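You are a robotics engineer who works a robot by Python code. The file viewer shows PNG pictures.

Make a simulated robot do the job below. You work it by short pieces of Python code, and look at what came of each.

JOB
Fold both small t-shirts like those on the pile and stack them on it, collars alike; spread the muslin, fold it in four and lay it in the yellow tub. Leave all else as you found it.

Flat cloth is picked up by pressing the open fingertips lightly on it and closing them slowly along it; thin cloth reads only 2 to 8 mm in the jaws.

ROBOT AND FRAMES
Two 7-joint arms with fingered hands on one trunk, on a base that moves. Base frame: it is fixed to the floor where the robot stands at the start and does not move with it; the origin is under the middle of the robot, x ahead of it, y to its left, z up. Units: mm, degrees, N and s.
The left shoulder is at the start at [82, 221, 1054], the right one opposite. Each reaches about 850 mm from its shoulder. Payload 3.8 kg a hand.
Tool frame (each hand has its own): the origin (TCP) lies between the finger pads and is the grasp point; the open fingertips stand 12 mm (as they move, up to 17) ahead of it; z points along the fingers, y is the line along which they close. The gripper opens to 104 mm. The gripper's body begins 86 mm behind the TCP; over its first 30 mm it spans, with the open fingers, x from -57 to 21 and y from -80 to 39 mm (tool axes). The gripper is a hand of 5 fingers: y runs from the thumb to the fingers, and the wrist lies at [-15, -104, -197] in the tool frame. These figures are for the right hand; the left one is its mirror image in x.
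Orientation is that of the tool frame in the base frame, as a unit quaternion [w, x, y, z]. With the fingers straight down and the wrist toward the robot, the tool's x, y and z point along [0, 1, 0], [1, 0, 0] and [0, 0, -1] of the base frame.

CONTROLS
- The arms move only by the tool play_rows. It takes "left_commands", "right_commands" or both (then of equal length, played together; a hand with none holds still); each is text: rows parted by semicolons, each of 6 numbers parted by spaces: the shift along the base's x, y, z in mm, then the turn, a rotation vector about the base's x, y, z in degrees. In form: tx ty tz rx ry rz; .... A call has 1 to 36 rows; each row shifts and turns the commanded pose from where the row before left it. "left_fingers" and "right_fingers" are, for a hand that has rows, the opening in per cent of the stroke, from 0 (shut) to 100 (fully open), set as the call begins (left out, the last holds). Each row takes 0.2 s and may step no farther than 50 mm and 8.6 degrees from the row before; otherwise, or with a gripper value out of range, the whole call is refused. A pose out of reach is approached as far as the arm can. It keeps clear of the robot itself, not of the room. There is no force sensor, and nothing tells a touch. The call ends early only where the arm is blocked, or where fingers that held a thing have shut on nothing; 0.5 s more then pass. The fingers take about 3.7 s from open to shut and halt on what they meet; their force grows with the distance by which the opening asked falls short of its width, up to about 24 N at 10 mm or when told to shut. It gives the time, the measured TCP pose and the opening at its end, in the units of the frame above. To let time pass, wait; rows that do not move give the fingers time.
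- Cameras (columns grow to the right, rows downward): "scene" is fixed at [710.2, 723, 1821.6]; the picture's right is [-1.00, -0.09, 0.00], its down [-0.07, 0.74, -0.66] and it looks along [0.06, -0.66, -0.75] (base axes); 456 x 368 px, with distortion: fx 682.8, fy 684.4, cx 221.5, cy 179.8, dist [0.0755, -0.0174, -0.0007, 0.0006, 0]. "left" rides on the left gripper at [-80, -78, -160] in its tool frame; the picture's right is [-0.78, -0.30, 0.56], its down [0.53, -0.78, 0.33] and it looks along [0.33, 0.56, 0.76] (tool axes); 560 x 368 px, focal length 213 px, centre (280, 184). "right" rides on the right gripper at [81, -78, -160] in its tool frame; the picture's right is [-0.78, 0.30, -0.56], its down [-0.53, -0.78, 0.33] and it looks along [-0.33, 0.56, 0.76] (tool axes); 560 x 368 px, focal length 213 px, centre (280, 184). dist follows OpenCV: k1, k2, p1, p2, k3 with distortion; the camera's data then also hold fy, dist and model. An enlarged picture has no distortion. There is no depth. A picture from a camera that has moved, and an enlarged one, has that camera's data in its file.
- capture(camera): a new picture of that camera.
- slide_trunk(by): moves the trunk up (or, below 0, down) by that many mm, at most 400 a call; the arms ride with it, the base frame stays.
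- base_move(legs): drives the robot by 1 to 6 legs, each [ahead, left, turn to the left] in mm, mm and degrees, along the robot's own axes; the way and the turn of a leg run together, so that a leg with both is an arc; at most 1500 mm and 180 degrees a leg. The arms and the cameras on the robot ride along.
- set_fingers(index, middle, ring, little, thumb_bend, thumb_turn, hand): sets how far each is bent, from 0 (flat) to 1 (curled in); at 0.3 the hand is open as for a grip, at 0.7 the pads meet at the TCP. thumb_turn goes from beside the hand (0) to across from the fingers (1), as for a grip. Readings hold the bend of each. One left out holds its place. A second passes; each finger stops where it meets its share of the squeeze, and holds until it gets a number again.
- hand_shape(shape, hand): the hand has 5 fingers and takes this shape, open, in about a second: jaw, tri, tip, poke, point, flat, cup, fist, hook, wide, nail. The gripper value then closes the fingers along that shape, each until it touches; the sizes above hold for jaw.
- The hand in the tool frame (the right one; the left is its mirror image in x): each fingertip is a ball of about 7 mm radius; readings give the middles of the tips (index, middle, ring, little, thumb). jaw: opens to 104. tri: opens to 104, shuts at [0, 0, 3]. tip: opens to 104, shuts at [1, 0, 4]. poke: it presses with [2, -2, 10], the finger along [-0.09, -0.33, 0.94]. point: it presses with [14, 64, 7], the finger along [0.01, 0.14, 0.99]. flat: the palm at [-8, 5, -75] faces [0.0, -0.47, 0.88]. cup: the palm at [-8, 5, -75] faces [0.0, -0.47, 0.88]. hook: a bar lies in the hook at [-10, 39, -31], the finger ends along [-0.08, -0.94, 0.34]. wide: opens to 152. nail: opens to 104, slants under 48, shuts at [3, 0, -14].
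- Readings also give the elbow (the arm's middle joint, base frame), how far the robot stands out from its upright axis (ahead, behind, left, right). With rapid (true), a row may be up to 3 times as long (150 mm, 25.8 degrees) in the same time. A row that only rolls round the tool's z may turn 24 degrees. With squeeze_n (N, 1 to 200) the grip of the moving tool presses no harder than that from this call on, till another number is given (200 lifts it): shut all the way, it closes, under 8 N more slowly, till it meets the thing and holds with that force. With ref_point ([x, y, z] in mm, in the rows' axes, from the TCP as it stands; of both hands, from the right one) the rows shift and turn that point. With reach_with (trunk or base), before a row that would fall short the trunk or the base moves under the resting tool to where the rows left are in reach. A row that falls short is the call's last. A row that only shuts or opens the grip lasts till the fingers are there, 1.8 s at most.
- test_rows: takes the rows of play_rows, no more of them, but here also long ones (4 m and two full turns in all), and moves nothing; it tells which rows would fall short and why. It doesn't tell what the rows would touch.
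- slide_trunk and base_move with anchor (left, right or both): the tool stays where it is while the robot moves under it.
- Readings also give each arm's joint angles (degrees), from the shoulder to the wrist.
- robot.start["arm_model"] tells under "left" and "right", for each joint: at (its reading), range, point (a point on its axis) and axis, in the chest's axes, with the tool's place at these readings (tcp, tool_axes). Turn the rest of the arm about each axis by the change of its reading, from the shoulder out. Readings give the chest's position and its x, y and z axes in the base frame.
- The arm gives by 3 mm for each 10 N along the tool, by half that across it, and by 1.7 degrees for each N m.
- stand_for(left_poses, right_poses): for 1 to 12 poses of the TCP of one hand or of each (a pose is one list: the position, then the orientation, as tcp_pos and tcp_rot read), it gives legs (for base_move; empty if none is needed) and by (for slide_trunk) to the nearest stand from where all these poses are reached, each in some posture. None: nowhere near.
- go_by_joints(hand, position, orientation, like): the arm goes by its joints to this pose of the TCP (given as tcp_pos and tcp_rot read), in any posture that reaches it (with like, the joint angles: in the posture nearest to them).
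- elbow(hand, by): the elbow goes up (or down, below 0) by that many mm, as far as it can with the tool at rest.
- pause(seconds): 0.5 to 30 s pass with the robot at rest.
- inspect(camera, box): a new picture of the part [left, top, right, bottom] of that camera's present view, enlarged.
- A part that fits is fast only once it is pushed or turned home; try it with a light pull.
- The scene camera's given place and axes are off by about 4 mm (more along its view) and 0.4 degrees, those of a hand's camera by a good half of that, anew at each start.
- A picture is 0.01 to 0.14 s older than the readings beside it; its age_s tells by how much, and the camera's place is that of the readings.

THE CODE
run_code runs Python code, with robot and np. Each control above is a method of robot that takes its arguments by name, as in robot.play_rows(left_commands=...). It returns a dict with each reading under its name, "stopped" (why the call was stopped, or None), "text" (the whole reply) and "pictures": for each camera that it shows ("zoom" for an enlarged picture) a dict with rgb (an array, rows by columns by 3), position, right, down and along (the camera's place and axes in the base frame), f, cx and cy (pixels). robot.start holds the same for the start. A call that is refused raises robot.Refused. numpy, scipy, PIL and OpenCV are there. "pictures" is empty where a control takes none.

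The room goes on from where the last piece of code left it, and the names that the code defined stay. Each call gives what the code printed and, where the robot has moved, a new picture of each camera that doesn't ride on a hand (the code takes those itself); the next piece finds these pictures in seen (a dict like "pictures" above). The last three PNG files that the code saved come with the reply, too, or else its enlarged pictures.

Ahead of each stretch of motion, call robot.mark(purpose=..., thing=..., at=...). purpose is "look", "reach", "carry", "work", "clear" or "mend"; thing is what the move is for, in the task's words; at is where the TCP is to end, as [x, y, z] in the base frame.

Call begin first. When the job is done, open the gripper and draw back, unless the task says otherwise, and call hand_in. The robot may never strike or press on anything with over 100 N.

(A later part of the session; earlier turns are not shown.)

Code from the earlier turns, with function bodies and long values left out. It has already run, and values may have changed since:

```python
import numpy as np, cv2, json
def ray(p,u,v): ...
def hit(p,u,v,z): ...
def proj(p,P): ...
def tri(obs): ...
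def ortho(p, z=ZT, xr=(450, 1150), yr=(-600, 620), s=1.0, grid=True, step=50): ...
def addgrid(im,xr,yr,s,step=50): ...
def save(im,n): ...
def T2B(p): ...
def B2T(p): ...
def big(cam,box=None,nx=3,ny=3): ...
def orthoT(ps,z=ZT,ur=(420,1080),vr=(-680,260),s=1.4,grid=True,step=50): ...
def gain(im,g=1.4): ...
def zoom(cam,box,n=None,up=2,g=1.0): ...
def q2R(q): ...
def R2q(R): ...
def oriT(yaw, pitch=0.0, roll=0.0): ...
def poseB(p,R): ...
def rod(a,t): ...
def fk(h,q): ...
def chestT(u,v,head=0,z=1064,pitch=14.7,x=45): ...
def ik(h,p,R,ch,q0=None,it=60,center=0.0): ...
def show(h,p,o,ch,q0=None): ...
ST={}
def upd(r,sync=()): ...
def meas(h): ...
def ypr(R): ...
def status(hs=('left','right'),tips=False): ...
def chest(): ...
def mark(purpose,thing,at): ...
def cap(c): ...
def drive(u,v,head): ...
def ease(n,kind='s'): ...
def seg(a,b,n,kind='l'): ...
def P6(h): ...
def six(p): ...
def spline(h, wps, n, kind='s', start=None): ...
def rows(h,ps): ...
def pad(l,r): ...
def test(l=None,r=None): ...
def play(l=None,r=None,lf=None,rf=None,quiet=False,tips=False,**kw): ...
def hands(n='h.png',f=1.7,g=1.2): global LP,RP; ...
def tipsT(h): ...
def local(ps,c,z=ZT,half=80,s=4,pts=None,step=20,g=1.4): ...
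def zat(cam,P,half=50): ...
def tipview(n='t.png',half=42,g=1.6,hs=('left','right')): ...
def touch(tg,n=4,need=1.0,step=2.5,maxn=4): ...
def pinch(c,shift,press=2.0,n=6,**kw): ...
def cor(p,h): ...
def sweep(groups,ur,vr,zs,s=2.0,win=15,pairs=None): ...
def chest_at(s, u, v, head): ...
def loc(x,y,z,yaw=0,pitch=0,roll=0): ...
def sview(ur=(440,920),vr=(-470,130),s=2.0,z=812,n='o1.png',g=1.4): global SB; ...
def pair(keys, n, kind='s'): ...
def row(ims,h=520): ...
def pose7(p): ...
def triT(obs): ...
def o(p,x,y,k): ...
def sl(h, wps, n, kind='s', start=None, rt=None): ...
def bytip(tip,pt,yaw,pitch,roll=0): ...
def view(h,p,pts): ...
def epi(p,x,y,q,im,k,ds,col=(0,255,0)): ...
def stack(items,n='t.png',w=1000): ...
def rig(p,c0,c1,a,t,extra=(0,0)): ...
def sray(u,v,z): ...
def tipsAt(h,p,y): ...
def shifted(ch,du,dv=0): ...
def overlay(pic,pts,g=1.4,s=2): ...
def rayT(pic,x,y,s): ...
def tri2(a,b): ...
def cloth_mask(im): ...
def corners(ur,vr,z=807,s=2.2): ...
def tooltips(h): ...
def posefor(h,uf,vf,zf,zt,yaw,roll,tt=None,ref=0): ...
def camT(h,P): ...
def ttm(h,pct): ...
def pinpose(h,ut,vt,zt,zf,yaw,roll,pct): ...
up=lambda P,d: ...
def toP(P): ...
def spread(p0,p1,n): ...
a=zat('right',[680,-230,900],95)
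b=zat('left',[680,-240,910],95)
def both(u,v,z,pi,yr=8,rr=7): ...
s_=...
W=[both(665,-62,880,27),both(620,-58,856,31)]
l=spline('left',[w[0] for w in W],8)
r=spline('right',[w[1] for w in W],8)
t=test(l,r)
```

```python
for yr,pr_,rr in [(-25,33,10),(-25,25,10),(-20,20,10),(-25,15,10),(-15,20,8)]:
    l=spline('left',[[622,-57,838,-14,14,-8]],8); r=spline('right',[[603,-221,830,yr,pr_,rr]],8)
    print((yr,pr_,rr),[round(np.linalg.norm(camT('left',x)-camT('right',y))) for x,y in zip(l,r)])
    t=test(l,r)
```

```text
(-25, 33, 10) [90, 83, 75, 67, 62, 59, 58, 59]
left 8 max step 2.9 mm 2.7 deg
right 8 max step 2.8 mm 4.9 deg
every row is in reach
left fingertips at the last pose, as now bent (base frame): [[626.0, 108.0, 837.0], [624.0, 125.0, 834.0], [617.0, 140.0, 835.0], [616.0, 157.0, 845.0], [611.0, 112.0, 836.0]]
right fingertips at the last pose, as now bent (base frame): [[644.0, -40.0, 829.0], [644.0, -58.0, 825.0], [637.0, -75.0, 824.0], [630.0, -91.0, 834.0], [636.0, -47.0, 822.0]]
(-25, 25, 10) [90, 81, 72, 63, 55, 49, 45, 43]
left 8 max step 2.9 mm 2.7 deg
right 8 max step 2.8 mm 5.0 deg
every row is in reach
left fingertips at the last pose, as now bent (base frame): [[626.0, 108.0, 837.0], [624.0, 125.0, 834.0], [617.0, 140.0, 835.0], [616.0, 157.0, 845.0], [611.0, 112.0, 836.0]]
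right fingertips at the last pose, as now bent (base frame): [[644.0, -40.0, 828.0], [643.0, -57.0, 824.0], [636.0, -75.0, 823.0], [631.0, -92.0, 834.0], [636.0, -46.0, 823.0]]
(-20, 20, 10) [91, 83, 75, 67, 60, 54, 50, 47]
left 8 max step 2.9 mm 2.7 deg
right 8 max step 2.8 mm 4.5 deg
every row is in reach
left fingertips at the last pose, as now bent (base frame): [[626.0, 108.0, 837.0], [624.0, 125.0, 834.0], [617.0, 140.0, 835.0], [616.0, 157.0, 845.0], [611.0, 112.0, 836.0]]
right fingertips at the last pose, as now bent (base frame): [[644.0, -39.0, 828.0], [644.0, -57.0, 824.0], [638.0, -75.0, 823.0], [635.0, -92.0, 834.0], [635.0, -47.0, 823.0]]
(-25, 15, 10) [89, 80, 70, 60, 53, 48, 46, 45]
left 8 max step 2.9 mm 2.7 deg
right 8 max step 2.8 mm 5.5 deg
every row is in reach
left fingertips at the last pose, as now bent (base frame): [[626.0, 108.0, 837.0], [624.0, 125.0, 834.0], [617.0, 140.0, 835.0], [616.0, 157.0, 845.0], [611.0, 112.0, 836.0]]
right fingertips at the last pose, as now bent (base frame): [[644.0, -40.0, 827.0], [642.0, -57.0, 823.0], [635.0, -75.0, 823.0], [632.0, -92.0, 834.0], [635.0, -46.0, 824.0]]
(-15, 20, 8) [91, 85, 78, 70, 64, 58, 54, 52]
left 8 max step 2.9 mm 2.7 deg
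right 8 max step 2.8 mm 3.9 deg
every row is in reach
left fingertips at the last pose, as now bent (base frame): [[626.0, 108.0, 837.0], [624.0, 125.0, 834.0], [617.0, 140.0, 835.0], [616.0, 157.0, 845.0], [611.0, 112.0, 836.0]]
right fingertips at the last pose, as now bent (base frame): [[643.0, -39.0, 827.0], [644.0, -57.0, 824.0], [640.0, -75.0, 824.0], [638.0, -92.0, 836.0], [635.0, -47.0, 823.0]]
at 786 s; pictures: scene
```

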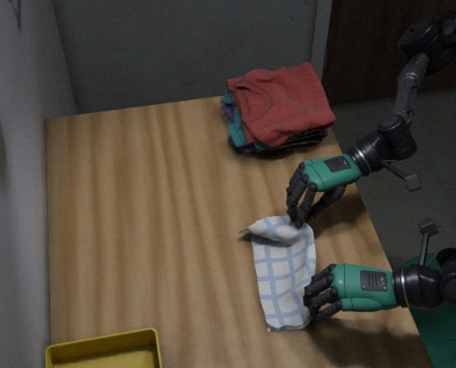

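```python
l=spline('left',[[622,-57,838,-18,15,-14]],8); r=spline('right',[[603,-222,833,-25,35,12]],8)
print([round(np.linalg.norm(camT('left',x)-camT('right',y))) for x,y in zip(l,r)])
t=test(l,r)
if t['text'].startswith('every'):
    play(l,r)
    hands()
    sview((540,800),(-340,20),3.0,812,'o2.png',1.1)
```

```text
[93, 90, 87, 84, 82, 81, 81, 81]
left 8 max step 2.9 mm 3.1 deg
right 8 max step 2.4 mm 4.8 deg
every row is in reach
left fingertips at the last pose, as now bent (base frame): [[625.0, 107.0, 838.0], [625.0, 124.0, 833.0], [620.0, 140.0, 832.0], [620.0, 157.0, 840.0], [611.0, 112.0, 836.0]]
right fingertips at the last pose, as now bent (base frame): [[644.0, -41.0, 832.0], [644.0, -58.0, 828.0], [638.0, -76.0, 826.0], [631.0, -93.0, 836.0], [637.0, -47.0, 825.0]]
t 788.1 stopped None base [  56. -229.] 0.0 chest [  67. -227. 1154.] [-227.0, 230.0]
  left [621.4 -57.7 837.9] [-18.   15.1 -14.1] dev [-0.6 -0.7 -0.1] w 2.5 q [ 38.  54. -42. 105.  54. -38.  24.] elb [217. 220. 999.]
  right [ 602.1 -221.5  832. ] [-24.9  35.1  12.1] dev [-0.9  0.5 -1. ] w 0.0 q [ 33.  10. -61.  98. -44. -82.  86.] elb [ 242. -476.  890.]
at 788 s; pictures: scene, h.png, o2.png
```

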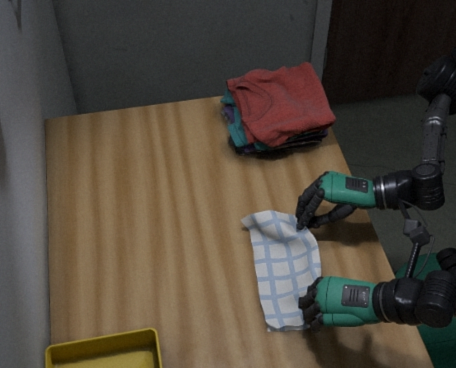

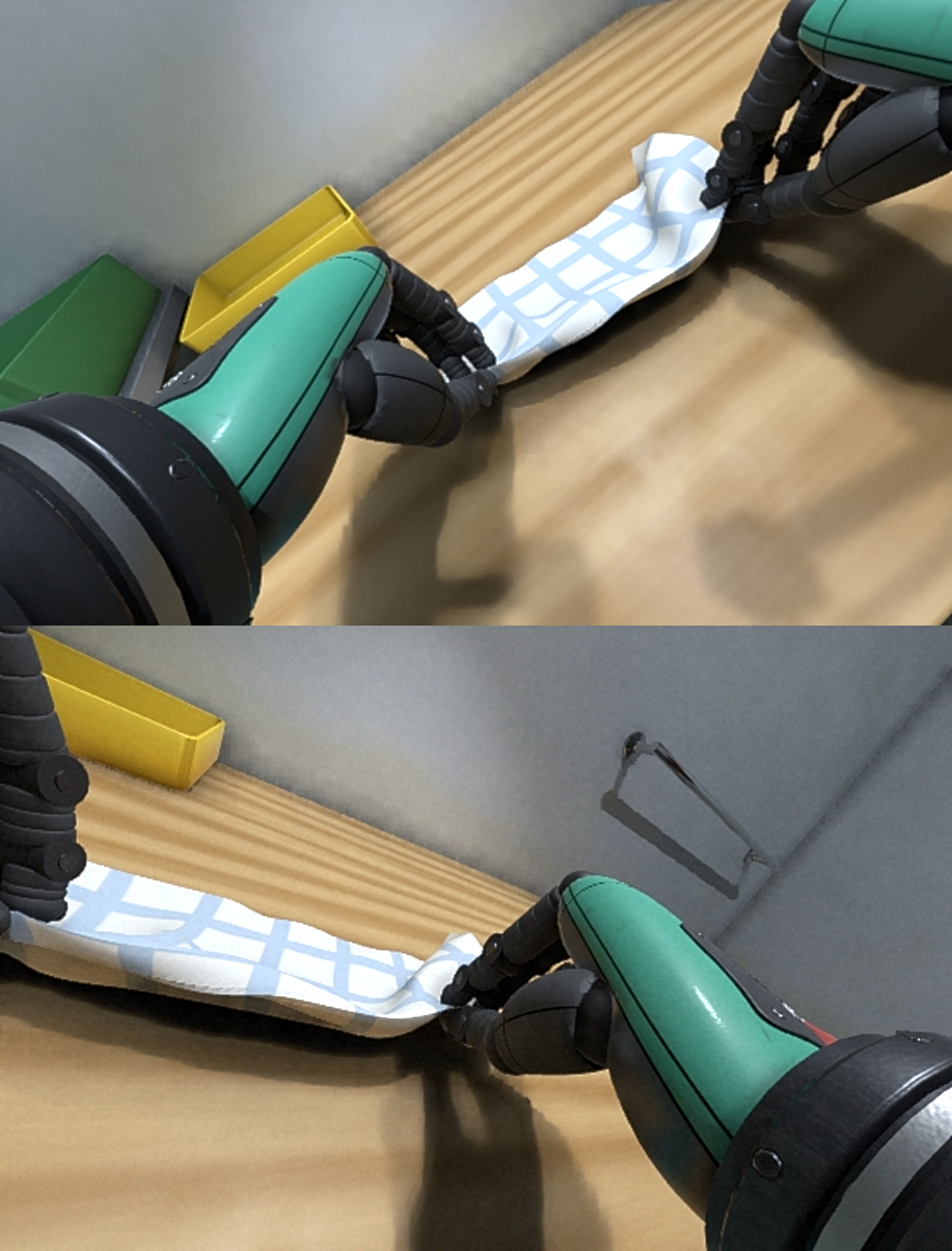

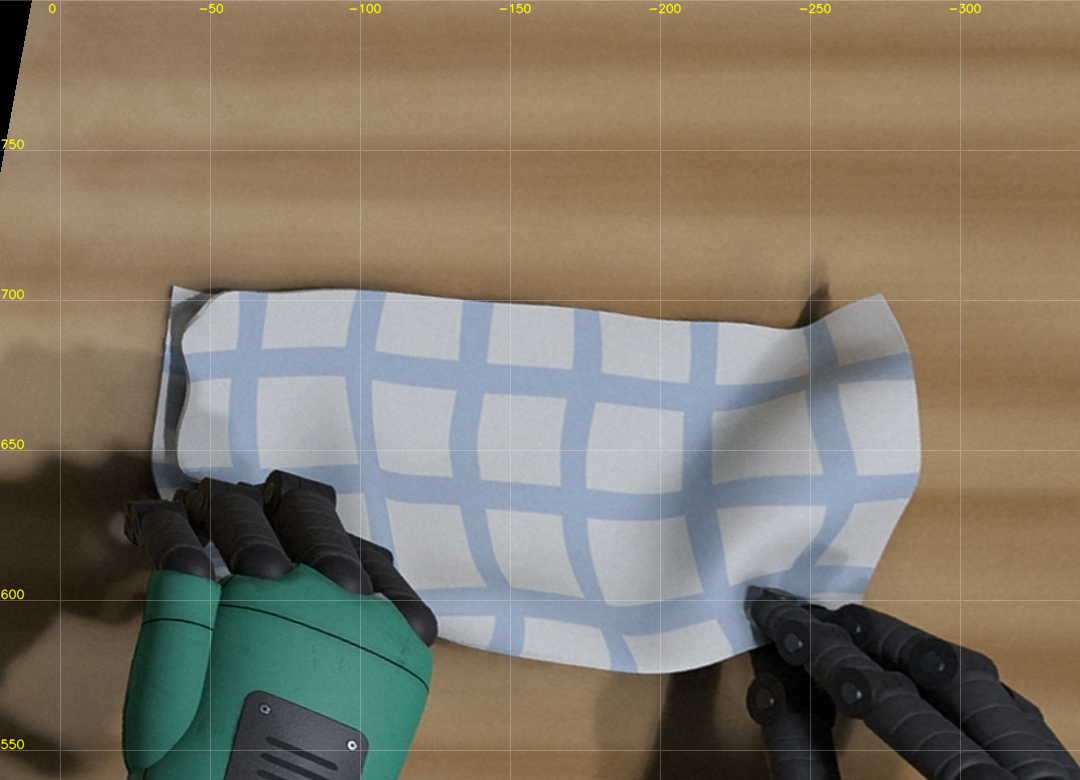

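```python
mark('clear','muslin: let go of the halved strip',[585,-140,860])
l=spline('left',[[617,-57,835,-18,15,-14],[610,-55,835,-18,15,-13]],5); r=spline('right',[[597,-223,831,-25,34,12],[590,-222,832,-24,33,11]],5)
play(l,r,lf=28,rf=28,quiet=True)
l=spline('left',[[596,-50,846,-18,15,-12],[585,-30,890,-18,15,-10],[570,20,930,-18,15,-8]],9); r=spline('right',[[578,-222,843,-20,30,10],[575,-228,875,-8,24,7],[590,-232,900,8,16,4]],9)
t=test(l,r)
if t['text'].startswith('every'):
    play(l,r)
    hands()
    sview((540,800),(-340,20),3.0,812,'o2.png',1.1)
```

```text
left 9 max step 19.1 mm 0.7 deg
right 9 max step 12.3 mm 4.8 deg
every row is in reach
left fingertips at the last pose, as now bent (base frame): [[565.0, 166.0, 932.0], [566.0, 183.0, 930.0], [566.0, 199.0, 932.0], [566.0, 216.0, 943.0], [522.0, 174.0, 921.0]]
right fingertips at the last pose, as now bent (base frame): [[646.0, -48.0, 901.0], [654.0, -63.0, 901.0], [660.0, -78.0, 903.0], [666.0, -93.0, 914.0], [611.0, -70.0, 890.0]]
t 791.8 stopped None base [  56. -229.] 0.0 chest [  67. -227. 1154.] [-227.0, 230.0]
  left [569.6  19.3 930.2] [-18.2  15.   -8. ] dev [-0.4 -0.7  0.2] w 30.0 q [ 35.  80. -34. 121.  66. -38.  26.] elb [ 159.  279. 1100.]
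  right [ 588.6 -231.5  899.5] [ 8.1 16.3  3.8] dev [-1.4  0.5 -0.5] w 30.0 q [ 41.  21. -47. 115.   5. -79.  47.] elb [ 274. -533.  924.]
at 792 s; pictures: scene, h.png, o2.png
```

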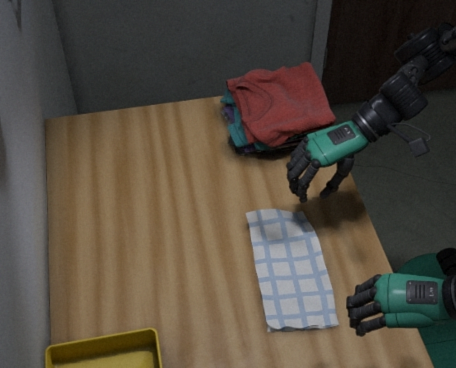

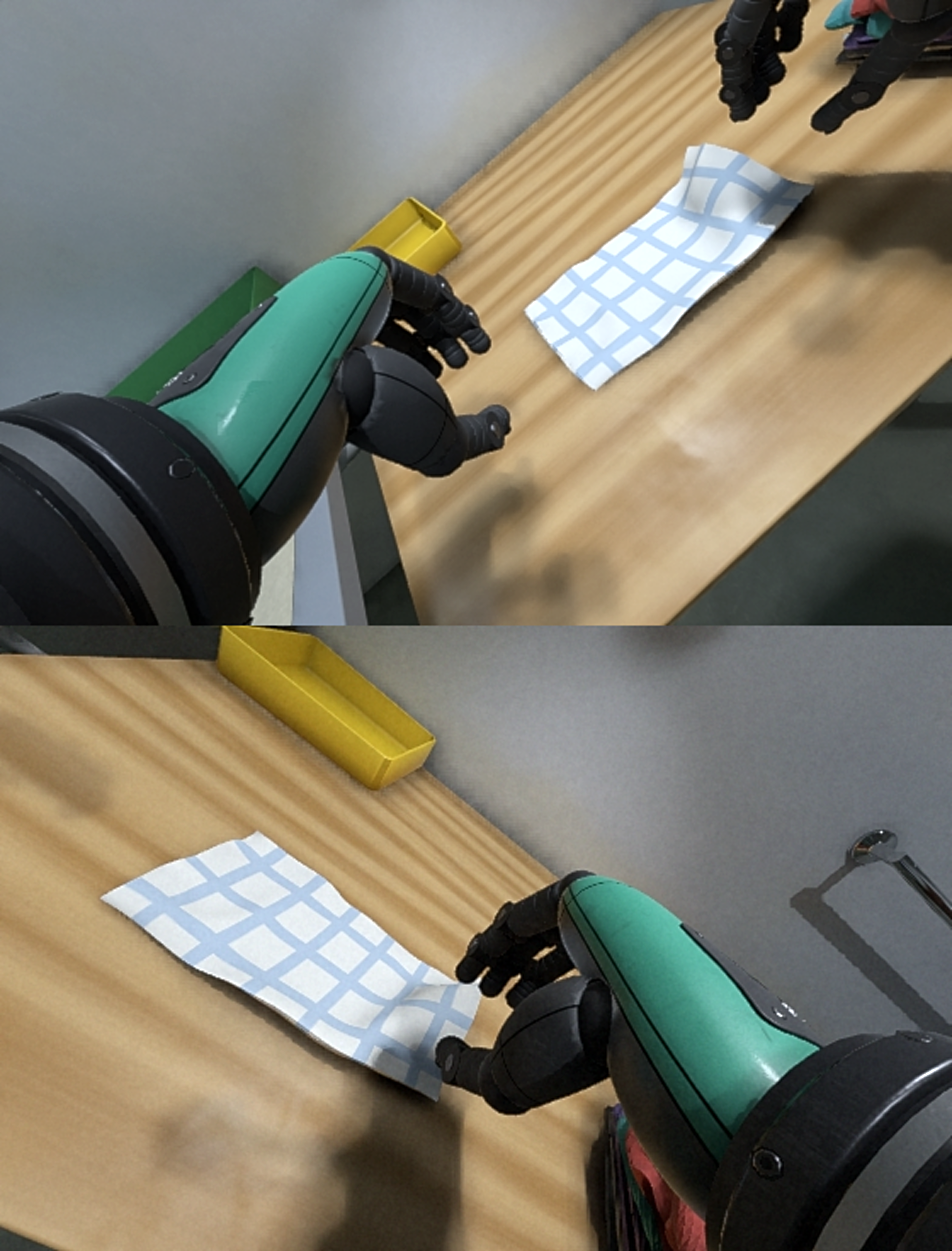

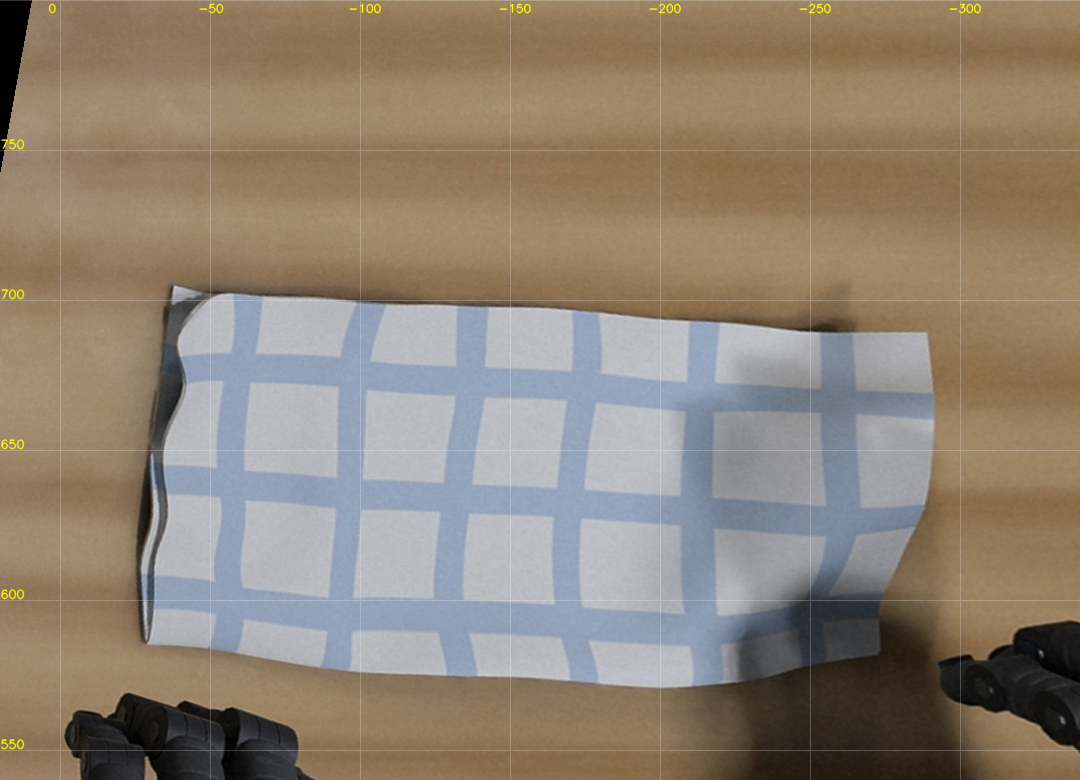

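```python
a=zat('right',[645,-245,812],65); b=zat('left',[645,-240,815],70); s_=zat('scene',[645,-235,815],65)
stack([(a,1.0),(b,0.95)],'z.png',900); stack([(s_,1.3)],'z2.png',900)
```

```text
at 792 s; pictures: z.png, z2.png
```

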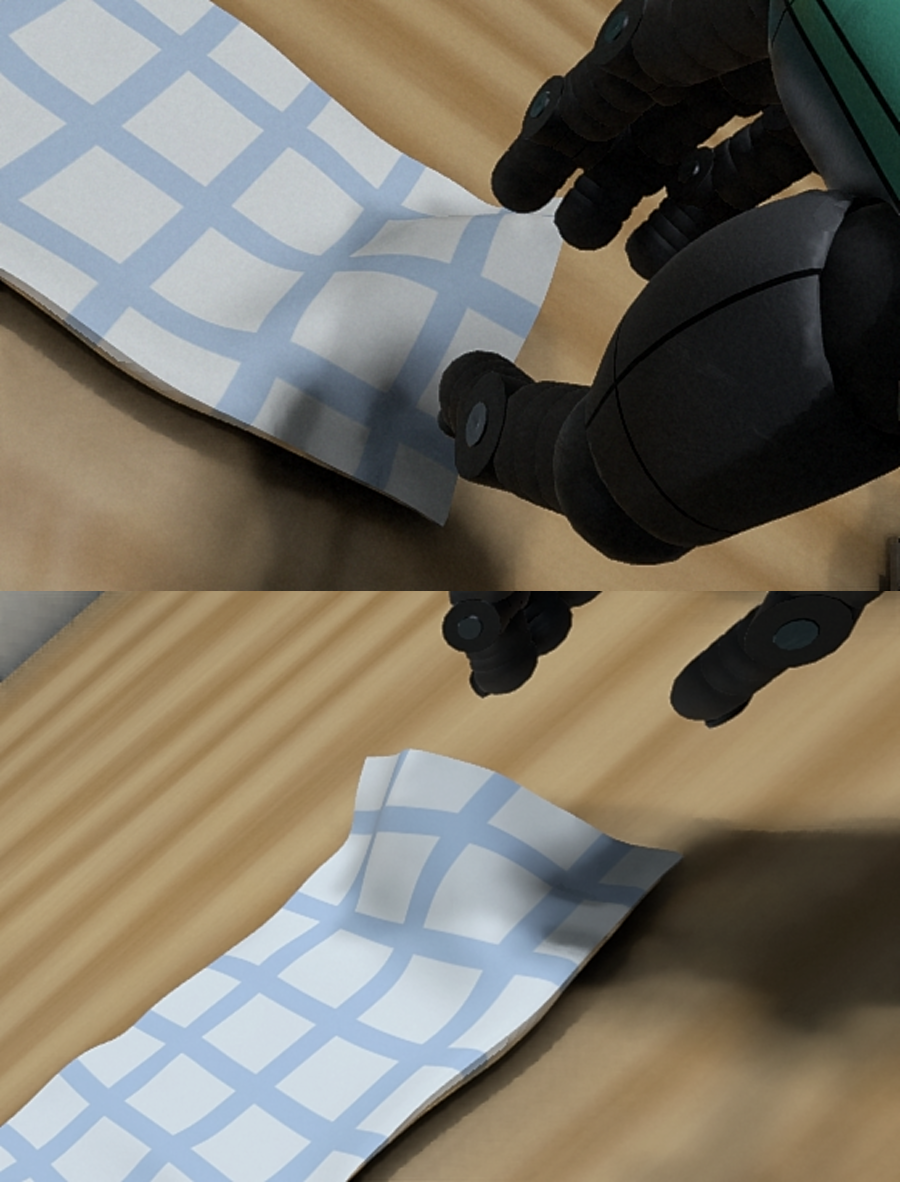

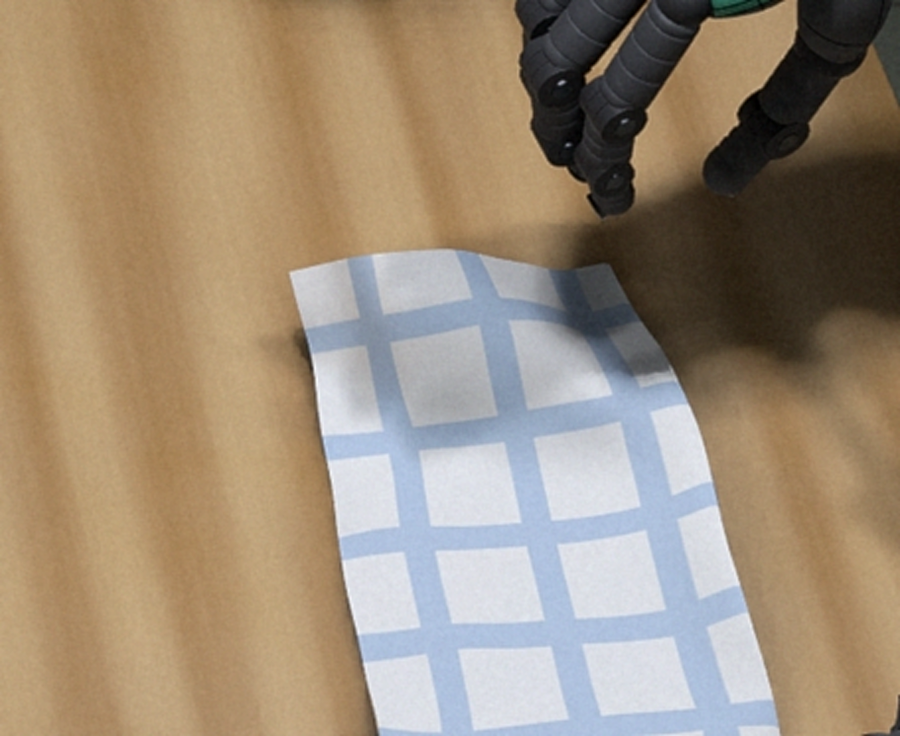

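```python
r=spline('right',[[612,-195,895,40,10,2],[632,-158,860,76,4,0],[634,-151,830,86,2.5,0]],14)
t=test(None,r); print(t['text'])
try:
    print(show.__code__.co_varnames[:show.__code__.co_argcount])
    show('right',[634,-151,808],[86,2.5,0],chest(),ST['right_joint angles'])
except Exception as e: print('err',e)
```

```text
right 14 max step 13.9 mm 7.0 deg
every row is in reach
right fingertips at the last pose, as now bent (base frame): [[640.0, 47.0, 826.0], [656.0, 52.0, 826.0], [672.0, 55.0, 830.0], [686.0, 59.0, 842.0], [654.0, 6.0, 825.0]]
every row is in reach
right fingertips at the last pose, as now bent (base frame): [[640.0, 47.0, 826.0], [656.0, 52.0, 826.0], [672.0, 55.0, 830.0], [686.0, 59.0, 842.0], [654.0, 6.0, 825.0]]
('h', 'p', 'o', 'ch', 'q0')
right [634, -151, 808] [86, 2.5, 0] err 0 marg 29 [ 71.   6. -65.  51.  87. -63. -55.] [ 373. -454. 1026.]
at 792 s; pictures: scene
```

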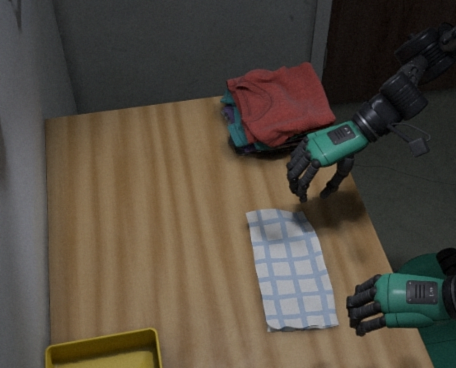

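```python
ch=chest(); print(ch if not isinstance(ch,tuple) else [np.round(x,2) for x in ch]); print(ST['stands out'],ST['trunk travel left (down, up)'])
q0=np.array([71,6,-65,51,87,-63,-55.])
for vb in (50,150):
  ch2=shifted(ch,225-56,vb+229)
  print('base v',vb)
  for p,o_ in [((965,120,900),(85,0,0)),((965,120,900),(85,0,-25)),((965,120,900),(85,0,25)),((965,50,825),(85,25,0)),((965,50,825),(60,30,0)),((960,50,825),(45,35,0)),((990,50,900),(0,30,0)),((940,50,825),(0,35,0))]:
    show('right',list(p),list(o_),ch2,q0)
```

```text
[array([  66.62, -226.6 , 1154.4 ]), array([[ 0.99, -0.  ,  0.14],
       [ 0.  ,  1.  ,  0.  ],
       [-0.14, -0.  ,  0.99]])]
[580.0, 380.0, 580.0, 370.0] [-227.0, 230.0]
base v 50
right [965, 120, 900] [85, 0, 0] err 184 marg 19 [ 85.  -3. -63.  21.  91. -73. -70.] [ 478.  -92. 1095.]
right [965, 120, 900] [85, 0, -25] err 125 marg 18 [ 83.  -5. -65.  21.  88. -53. -82.] [ 475.  -82. 1086.]
right [965, 120, 900] [85, 0, 25] err 239 marg 19 [ 84.  -1. -61.  21.  95. -86. -61.] [ 479. -100. 1094.]
right [965, 50, 825] [85, 25, 0] err 185 marg 19 [ 74.   5. -49.  21. 106. -72. -91.] [ 468. -136. 1048.]
right [965, 50, 825] [60, 30, 0] err 134 marg 19 [ 69.   2. -41.  21. 106. -51. -85.] [ 460. -125. 1029.]
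right [960, 50, 825] [45, 35, 0] err 89 marg 22 [ 65.  -0. -32.  24. 104. -33. -84.] [ 452. -117. 1012.]
right [990, 50, 900] [0, 30, 0] err 22 marg 5 [ 84. -11. -73.   7.  12. -21.  61.] [ 467.  -47. 1090.]
right [940, 50, 825] [0, 35, 0] err 0 marg 18 [ 65.  -5. -44.  29. -35. -26.  75.] [ 446.  -85. 1008.]
base v 150
right [965, 120, 900] [85, 0, 0] err 193 marg 19 [ 86.   4. -62.  21.  93. -77. -76.] [ 455.  -31. 1100.]
right [965, 120, 900] [85, 0, -25] err 132 marg 19 [ 83.   3. -62.  21.  91. -57. -90.] [ 452.  -25. 1088.]
right [965, 120, 900] [85, 0, 25] err 250 marg 19 [ 86.   5. -61.  21.  96. -90. -66.] [ 455.  -35. 1100.]
right [965, 50, 825] [85, 25, 0] err 209 marg 19 [ 75.  12. -48.  21. 106. -78. -94.] [ 441.  -74. 1055.]
right [965, 50, 825] [60, 30, 0] err 160 marg 19 [ 70.  10. -41.  21. 109. -58. -88.] [ 434.  -67. 1034.]
right [960, 50, 825] [45, 35, 0] err 118 marg 22 [ 66.   7. -31.  24. 108. -41. -87.] [ 426.  -57. 1016.]
right [990, 50, 900] [0, 30, 0] err 32 marg 5 [  91.   -0. -142.   15.   66.  -10.   78.] [ 453.  -17. 1092.]
right [940, 50, 825] [0, 35, 0] err 0 marg 17 [ 68.  -3. -23.  19. -41. -11.  63.] [ 431.  -11. 1026.]
at 792 s; pictures: none, as the robot has not moved
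```

```python
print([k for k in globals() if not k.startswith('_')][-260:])
print(robot.start['chest position'],robot.start['chest axes'],robot.start['stands out'],robot.start['trunk travel left (down, up)'])
ql=np.array([71,6,-65,51,87,-63,-55.])
show('left',[643,-152,817],[-94,2.5,0],chest(),ST['left_joint angles'])
for ub in (225,):
 for vb in (-229,-150):
  ch2=shifted(ch,ub-56,vb+229)
  print('base',ub,vb)
  for p,o_ in [((1020,47,910),(0,55,0)),((1010,47,905),(0,45,0)),((1000,47,900),(0,40,0)),((975,47,860),(0,30,0)),((955,47,840),(0,22,0)),((950,47,830),(0,15,0)),((940,47,830),(0,10,0))]:
    show('left',list(p),list(o_),ch2,np.array([65,5,-44,29,-35,-26,75.]))
```

```text
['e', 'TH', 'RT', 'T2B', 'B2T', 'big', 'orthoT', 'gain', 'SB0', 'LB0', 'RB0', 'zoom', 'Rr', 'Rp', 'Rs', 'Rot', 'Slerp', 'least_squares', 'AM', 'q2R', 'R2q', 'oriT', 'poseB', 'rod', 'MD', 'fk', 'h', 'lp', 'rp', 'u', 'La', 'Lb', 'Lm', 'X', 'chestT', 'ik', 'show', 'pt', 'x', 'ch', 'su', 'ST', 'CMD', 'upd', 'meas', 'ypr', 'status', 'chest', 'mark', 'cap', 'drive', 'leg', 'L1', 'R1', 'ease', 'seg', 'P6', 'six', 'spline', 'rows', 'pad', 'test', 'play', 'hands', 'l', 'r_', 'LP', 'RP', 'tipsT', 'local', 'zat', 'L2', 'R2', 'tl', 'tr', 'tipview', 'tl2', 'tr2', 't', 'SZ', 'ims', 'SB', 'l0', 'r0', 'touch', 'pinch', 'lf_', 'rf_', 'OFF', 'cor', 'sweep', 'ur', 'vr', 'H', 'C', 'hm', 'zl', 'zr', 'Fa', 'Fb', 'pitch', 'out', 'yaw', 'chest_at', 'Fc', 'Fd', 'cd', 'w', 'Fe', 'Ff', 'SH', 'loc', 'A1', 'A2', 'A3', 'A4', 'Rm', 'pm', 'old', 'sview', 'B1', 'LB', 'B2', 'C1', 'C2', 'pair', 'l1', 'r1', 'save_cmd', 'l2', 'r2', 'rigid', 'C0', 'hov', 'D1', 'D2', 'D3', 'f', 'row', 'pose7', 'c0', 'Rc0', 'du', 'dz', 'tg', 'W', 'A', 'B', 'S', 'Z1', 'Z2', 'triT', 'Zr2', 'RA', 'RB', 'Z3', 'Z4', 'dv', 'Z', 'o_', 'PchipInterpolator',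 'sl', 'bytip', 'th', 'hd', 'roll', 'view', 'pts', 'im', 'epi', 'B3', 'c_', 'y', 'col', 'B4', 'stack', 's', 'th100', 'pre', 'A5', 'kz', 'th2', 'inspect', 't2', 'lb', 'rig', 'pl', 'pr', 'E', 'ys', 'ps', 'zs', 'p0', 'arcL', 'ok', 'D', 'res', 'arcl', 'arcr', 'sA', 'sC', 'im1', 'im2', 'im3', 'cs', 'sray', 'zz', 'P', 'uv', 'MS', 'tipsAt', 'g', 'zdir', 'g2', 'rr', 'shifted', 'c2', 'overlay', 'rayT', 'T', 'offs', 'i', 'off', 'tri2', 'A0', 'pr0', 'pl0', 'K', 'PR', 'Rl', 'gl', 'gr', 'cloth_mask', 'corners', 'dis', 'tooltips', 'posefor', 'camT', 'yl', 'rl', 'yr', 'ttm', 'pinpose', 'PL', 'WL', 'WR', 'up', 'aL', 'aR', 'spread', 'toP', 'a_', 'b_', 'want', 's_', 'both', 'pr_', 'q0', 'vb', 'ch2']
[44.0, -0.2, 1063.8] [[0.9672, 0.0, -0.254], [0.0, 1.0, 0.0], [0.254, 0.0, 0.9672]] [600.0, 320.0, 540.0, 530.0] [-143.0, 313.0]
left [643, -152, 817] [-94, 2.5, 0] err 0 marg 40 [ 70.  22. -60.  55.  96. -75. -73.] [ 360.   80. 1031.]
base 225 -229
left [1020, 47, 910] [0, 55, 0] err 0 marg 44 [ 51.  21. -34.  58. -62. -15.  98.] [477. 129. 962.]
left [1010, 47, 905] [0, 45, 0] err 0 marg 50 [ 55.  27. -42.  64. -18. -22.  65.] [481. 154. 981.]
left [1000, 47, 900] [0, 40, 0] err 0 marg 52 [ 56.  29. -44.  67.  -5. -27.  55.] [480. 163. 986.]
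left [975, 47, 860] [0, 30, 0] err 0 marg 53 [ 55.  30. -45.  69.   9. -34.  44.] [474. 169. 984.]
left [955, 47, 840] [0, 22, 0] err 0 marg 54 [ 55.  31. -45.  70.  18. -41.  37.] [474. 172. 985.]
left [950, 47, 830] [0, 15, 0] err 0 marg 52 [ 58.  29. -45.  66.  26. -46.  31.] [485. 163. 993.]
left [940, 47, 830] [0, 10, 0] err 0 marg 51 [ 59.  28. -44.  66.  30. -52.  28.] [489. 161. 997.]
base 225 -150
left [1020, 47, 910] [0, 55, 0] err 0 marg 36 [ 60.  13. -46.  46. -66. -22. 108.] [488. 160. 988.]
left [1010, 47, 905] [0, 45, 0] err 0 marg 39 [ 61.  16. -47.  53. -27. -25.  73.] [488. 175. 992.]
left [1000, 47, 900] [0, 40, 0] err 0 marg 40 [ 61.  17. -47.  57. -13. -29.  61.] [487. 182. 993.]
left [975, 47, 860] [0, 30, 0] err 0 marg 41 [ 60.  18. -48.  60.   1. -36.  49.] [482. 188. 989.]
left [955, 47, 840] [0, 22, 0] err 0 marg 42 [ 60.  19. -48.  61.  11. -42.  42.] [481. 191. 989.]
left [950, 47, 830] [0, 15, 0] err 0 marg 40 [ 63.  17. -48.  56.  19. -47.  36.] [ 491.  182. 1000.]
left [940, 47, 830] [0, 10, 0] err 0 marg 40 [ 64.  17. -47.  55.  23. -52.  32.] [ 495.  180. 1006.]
at 792 s; pictures: none, as the robot has not moved
```

```python
print(chest()[0], ch[0], shifted(chest(),169,0)[0], shifted(chest(),169,279)[0])
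show('left',list(P6('left')[:3]),list(P6('left')[3:]),chest(),ST['left_joint angles'])
show('right',list(P6('right')[:3]),list(P6('right')[3:]),chest(),ST['right_joint angles'])
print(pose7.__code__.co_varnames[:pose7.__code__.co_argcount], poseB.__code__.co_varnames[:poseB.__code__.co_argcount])
print(ST['robot x, y, heading'], ST['chest position'])
```

```text
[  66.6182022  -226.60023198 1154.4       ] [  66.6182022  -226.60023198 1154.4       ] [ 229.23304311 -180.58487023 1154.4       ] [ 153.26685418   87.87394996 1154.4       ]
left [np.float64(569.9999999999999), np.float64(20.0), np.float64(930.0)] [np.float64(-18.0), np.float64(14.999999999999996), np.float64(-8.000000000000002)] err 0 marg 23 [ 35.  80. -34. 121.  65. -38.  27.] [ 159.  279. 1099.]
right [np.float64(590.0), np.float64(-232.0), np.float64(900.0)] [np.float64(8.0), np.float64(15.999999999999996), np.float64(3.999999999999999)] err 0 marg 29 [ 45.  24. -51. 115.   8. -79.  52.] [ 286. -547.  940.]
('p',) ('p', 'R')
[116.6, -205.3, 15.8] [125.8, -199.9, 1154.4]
at 792 s; pictures: none, as the robot has not moved
```

```python
def chAt(u,v):
    c=chest(); return [c[0]+np.array([u-56,v+229,0]),c[1]]
for ub,vb in ((215,-200),(180,-200)):
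  print('base',ub,vb)
  for p,o_ in [((1020,47,910),(0,45,0)),((1015,47,900),(0,30,0)),((975,47,860),(0,25,0)),((950,47,830),(0,12,0))]:
    show('left',list(p),list(o_),chAt(ub,vb),np.array([58,28,-44,66,10,-36,45.]))
for ub,vb in ((225,-100),):
  print('base',ub,vb)
  for p,o_ in [((965,-20,900),(-90,0,0)),((965,-20,900),(-90,0,20)),((965,-20,900),(-90,0,-20)),((965,60,830),(-90,20,0))]:
    show('left',list(p),list(o_),chAt(ub,vb),np.array([70,22,-60,55,96,-75,-73.]))
sview((850,1090),(-110,200),3.2,855,'o2.png',1.2)
```

```text
base 215 -200
left [1020, 47, 910] [0, 45, 0] err 0 marg 47 [ 56.  24. -38.  58. -13. -18.  56.] [484. 128. 984.]
left [1015, 47, 900] [0, 30, 0] err 0 marg 50 [ 66.  27. -50.  55.  21. -30.  36.] [ 505.  136. 1024.]
left [975, 47, 860] [0, 25, 0] err 0 marg 55 [ 60.  32. -49.  65.  21. -36.  38.] [ 482.  157. 1004.]
left [950, 47, 830] [0, 12, 0] err 0 marg 54 [ 63.  31. -52.  62.  34. -46.  29.] [ 491.  154. 1014.]
base 180 -200
left [1020, 47, 910] [0, 45, 0] err 0 marg 38 [ 64.  16. -36.  40. -15. -10.  54.] [ 480.   89. 1011.]
left [1015, 47, 900] [0, 30, 0] err 0 marg 31 [ 75.  18. -54.  33.  31. -21.  26.] [ 500.   90. 1056.]
left [975, 47, 860] [0, 25, 0] err 0 marg 47 [ 67.  25. -52.  49.  26. -30.  32.] [ 475.  125. 1024.]
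left [950, 47, 830] [0, 12, 0] err 0 marg 42 [ 70.  23. -54.  44.  39. -40.  22.] [ 484.  116. 1035.]
base 225 -100
left [965, -20, 900] [-90, 0, 0] err 74 marg 23 [ 87.   8. -62.  25.  96. -77. -79.] [ 565.  138. 1105.]
left [965, -20, 900] [-90, 0, 20] err 20 marg 23 [ 86.   8. -62.  25.  96. -64. -91.] [ 564.  138. 1102.]
left [965, -20, 900] [-90, 0, -20] err 125 marg 23 [ 87.   9. -62.  25.  99. -89. -69.] [ 565.  142. 1107.]
left [965, 60, 830] [-90, 20, 0] err 94 marg 23 [ 76.  17. -50.  25. 107. -79. -96.] [ 546.  189. 1058.]
at 792 s; pictures: o2.png
```

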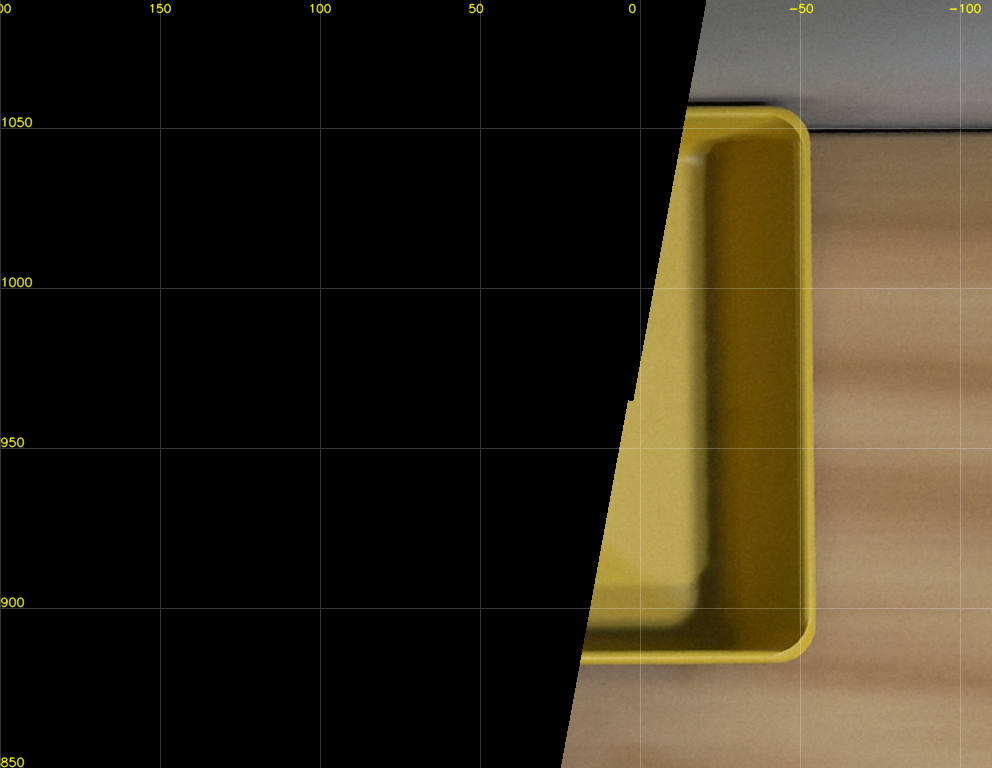

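```python
mark('reach','muslin: pinch the middle of the halved strip for the second fold',[642,-152,836])
l=spline('left',[[600,-30,915,-45,9,-4],[632,-115,875,-80,4,-1],[642,-152,838,-94,2.5,0]],16)
r=spline('right',[[560,-290,935,14,16,4],[535,-325,960,20,16,4]],10); r=list(r)+[r[-1]]*6
t=test(l,r)
if t['text'].startswith('every'):
    play(l,r,lf=60)
    print(tipsT('left').round(1)); print(tooltips('left').round(1))
    hands()
    a=local([LP],[642,-152],818,130,3.3,None,20,1.0)
    save(a,'o1.png')
    sview((540,800),(-340,20),3.0,812,'o2.png',1.1)
```

```text
left 16 max step 17.0 mm 6.0 deg
right 16 max step 15.3 mm 1.6 deg
every row is in reach
left fingertips at the last pose, as now bent (base frame): [[658.0, 4.0, 835.0], [674.0, 8.0, 835.0], [690.0, 11.0, 839.0], [705.0, 13.0, 852.0], [654.0, 50.0, 834.0]]
right fingertips at the last pose, as now bent (base frame): [[615.0, -149.0, 961.0], [626.0, -162.0, 960.0], [635.0, -176.0, 963.0], [643.0, -189.0, 974.0], [585.0, -178.0, 950.0]]
t 795.6 stopped None base [  56. -229.] 0.0 chest [  67. -227. 1154.] [-227.0, 230.0]
  left [ 641.8 -152.5  837.1] [-94.1   2.5  -0. ] dev [-0.2 -0.5 -0.9] w 61.3 q [ 68.  21. -52.  57.  89. -80. -71.] elb [ 358.   78. 1022.]
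  right [ 534.  -324.1  959.3] [20.1 16.   3.9] dev [-1.   0.9 -0.7] w 30.0 q [ 34.  43. -29. 134.  33. -76.  35.] elb [ 228. -637.  960.]
[[ 632.7 -189.4  834.7]
 [ 649.5 -191.6  834.6]
 [ 665.6 -194.4  838.7]
 [ 681.  -196.4  850.5]
 [ 644.5 -114.5  832.2]]
[[ -6.5  37.3   4.1]
 [ 10.5  38.3   4.2]
 [ 26.7  40.1   0.2]
 [ 42.2  41.5 -11.6]
 [ -0.  -38.3   3.2]]
at 796 s; pictures: scene, h.png, o1.png, o2.png
```

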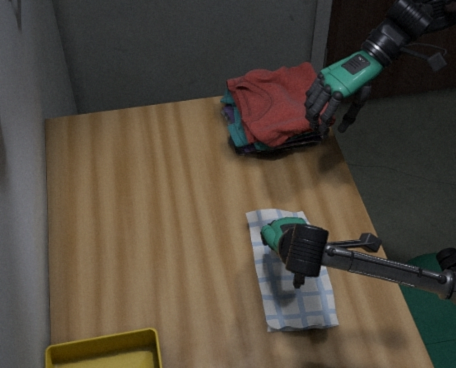

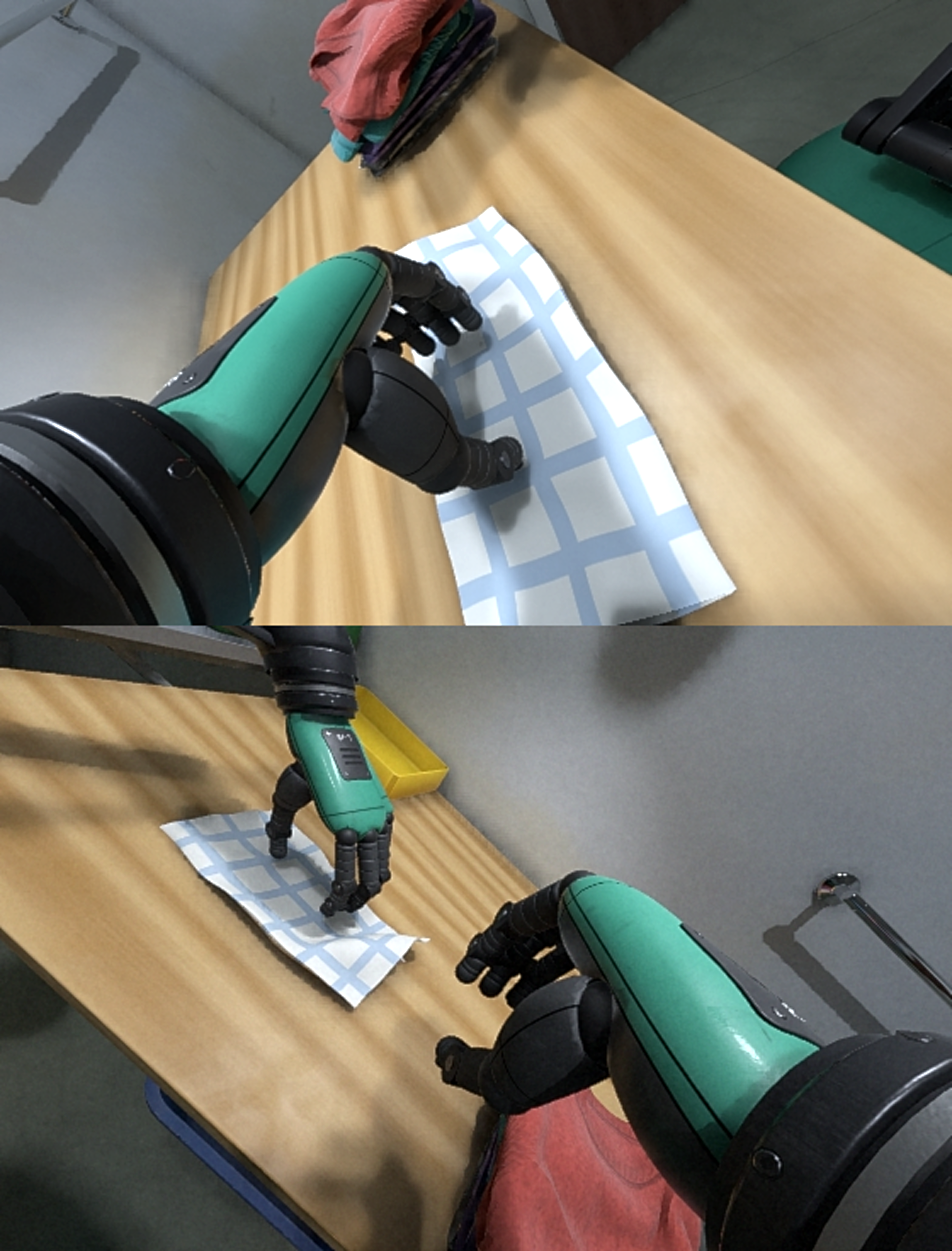

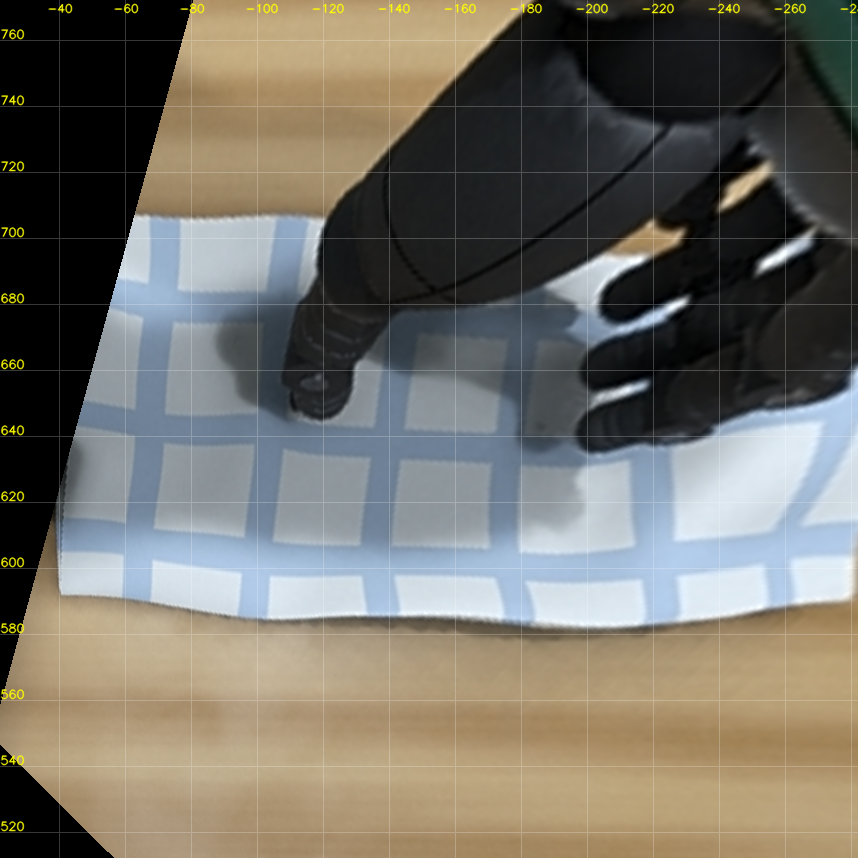

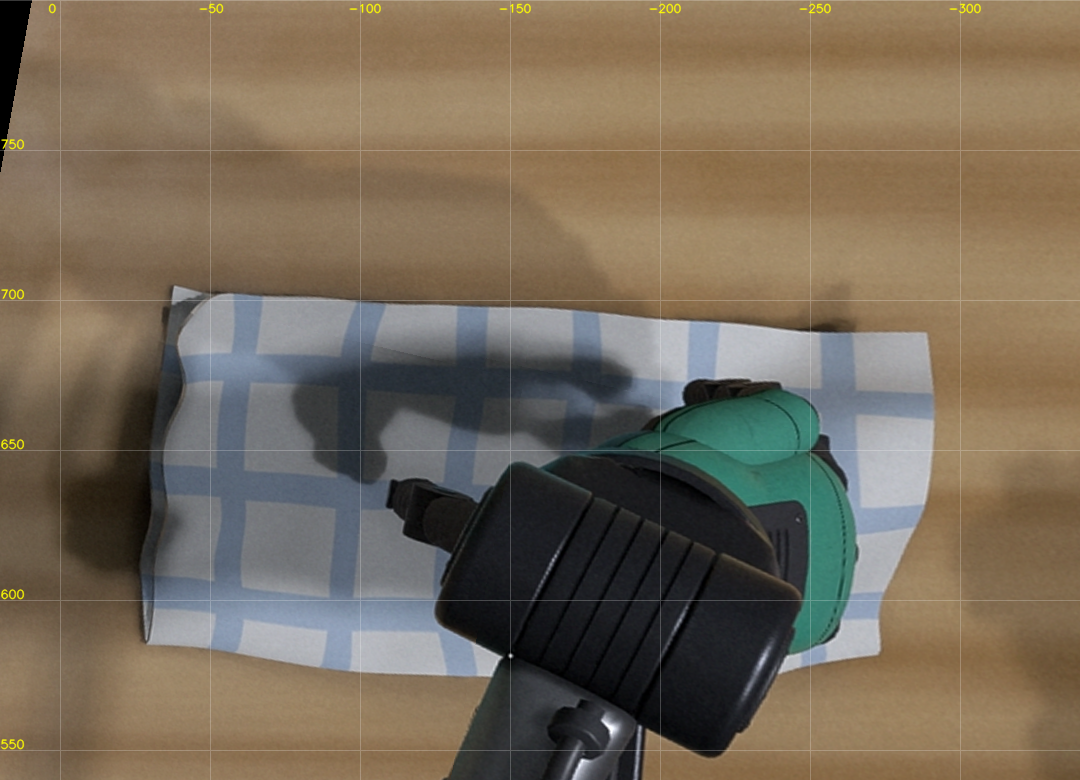

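```python
c=touch(dict(left=[643,-161,817,-94,2.5,0]),5,1.0,2.0)
print(c); print(tipsT('left').round(1))
a=zat('right',[640,-200,815],90); b=zat('left',[642,-160,815],80)
stack([(a,1.0),(b,1.0)],'z.png',900)
```

```text
touch {'left': (np.float64(817.0), np.float64(2.3))} None
{'left': array([ 643. , -161. ,  819.3,  -94. ,    2.5,    0. ])}
[[ 633.4 -199.2  816.8]
 [ 650.3 -201.3  816.7]
 [ 666.4 -204.1  820.8]
 [ 681.8 -206.1  832.6]
 [ 645.1 -121.7  814.8]]
at 797 s; pictures: scene, z.png
```

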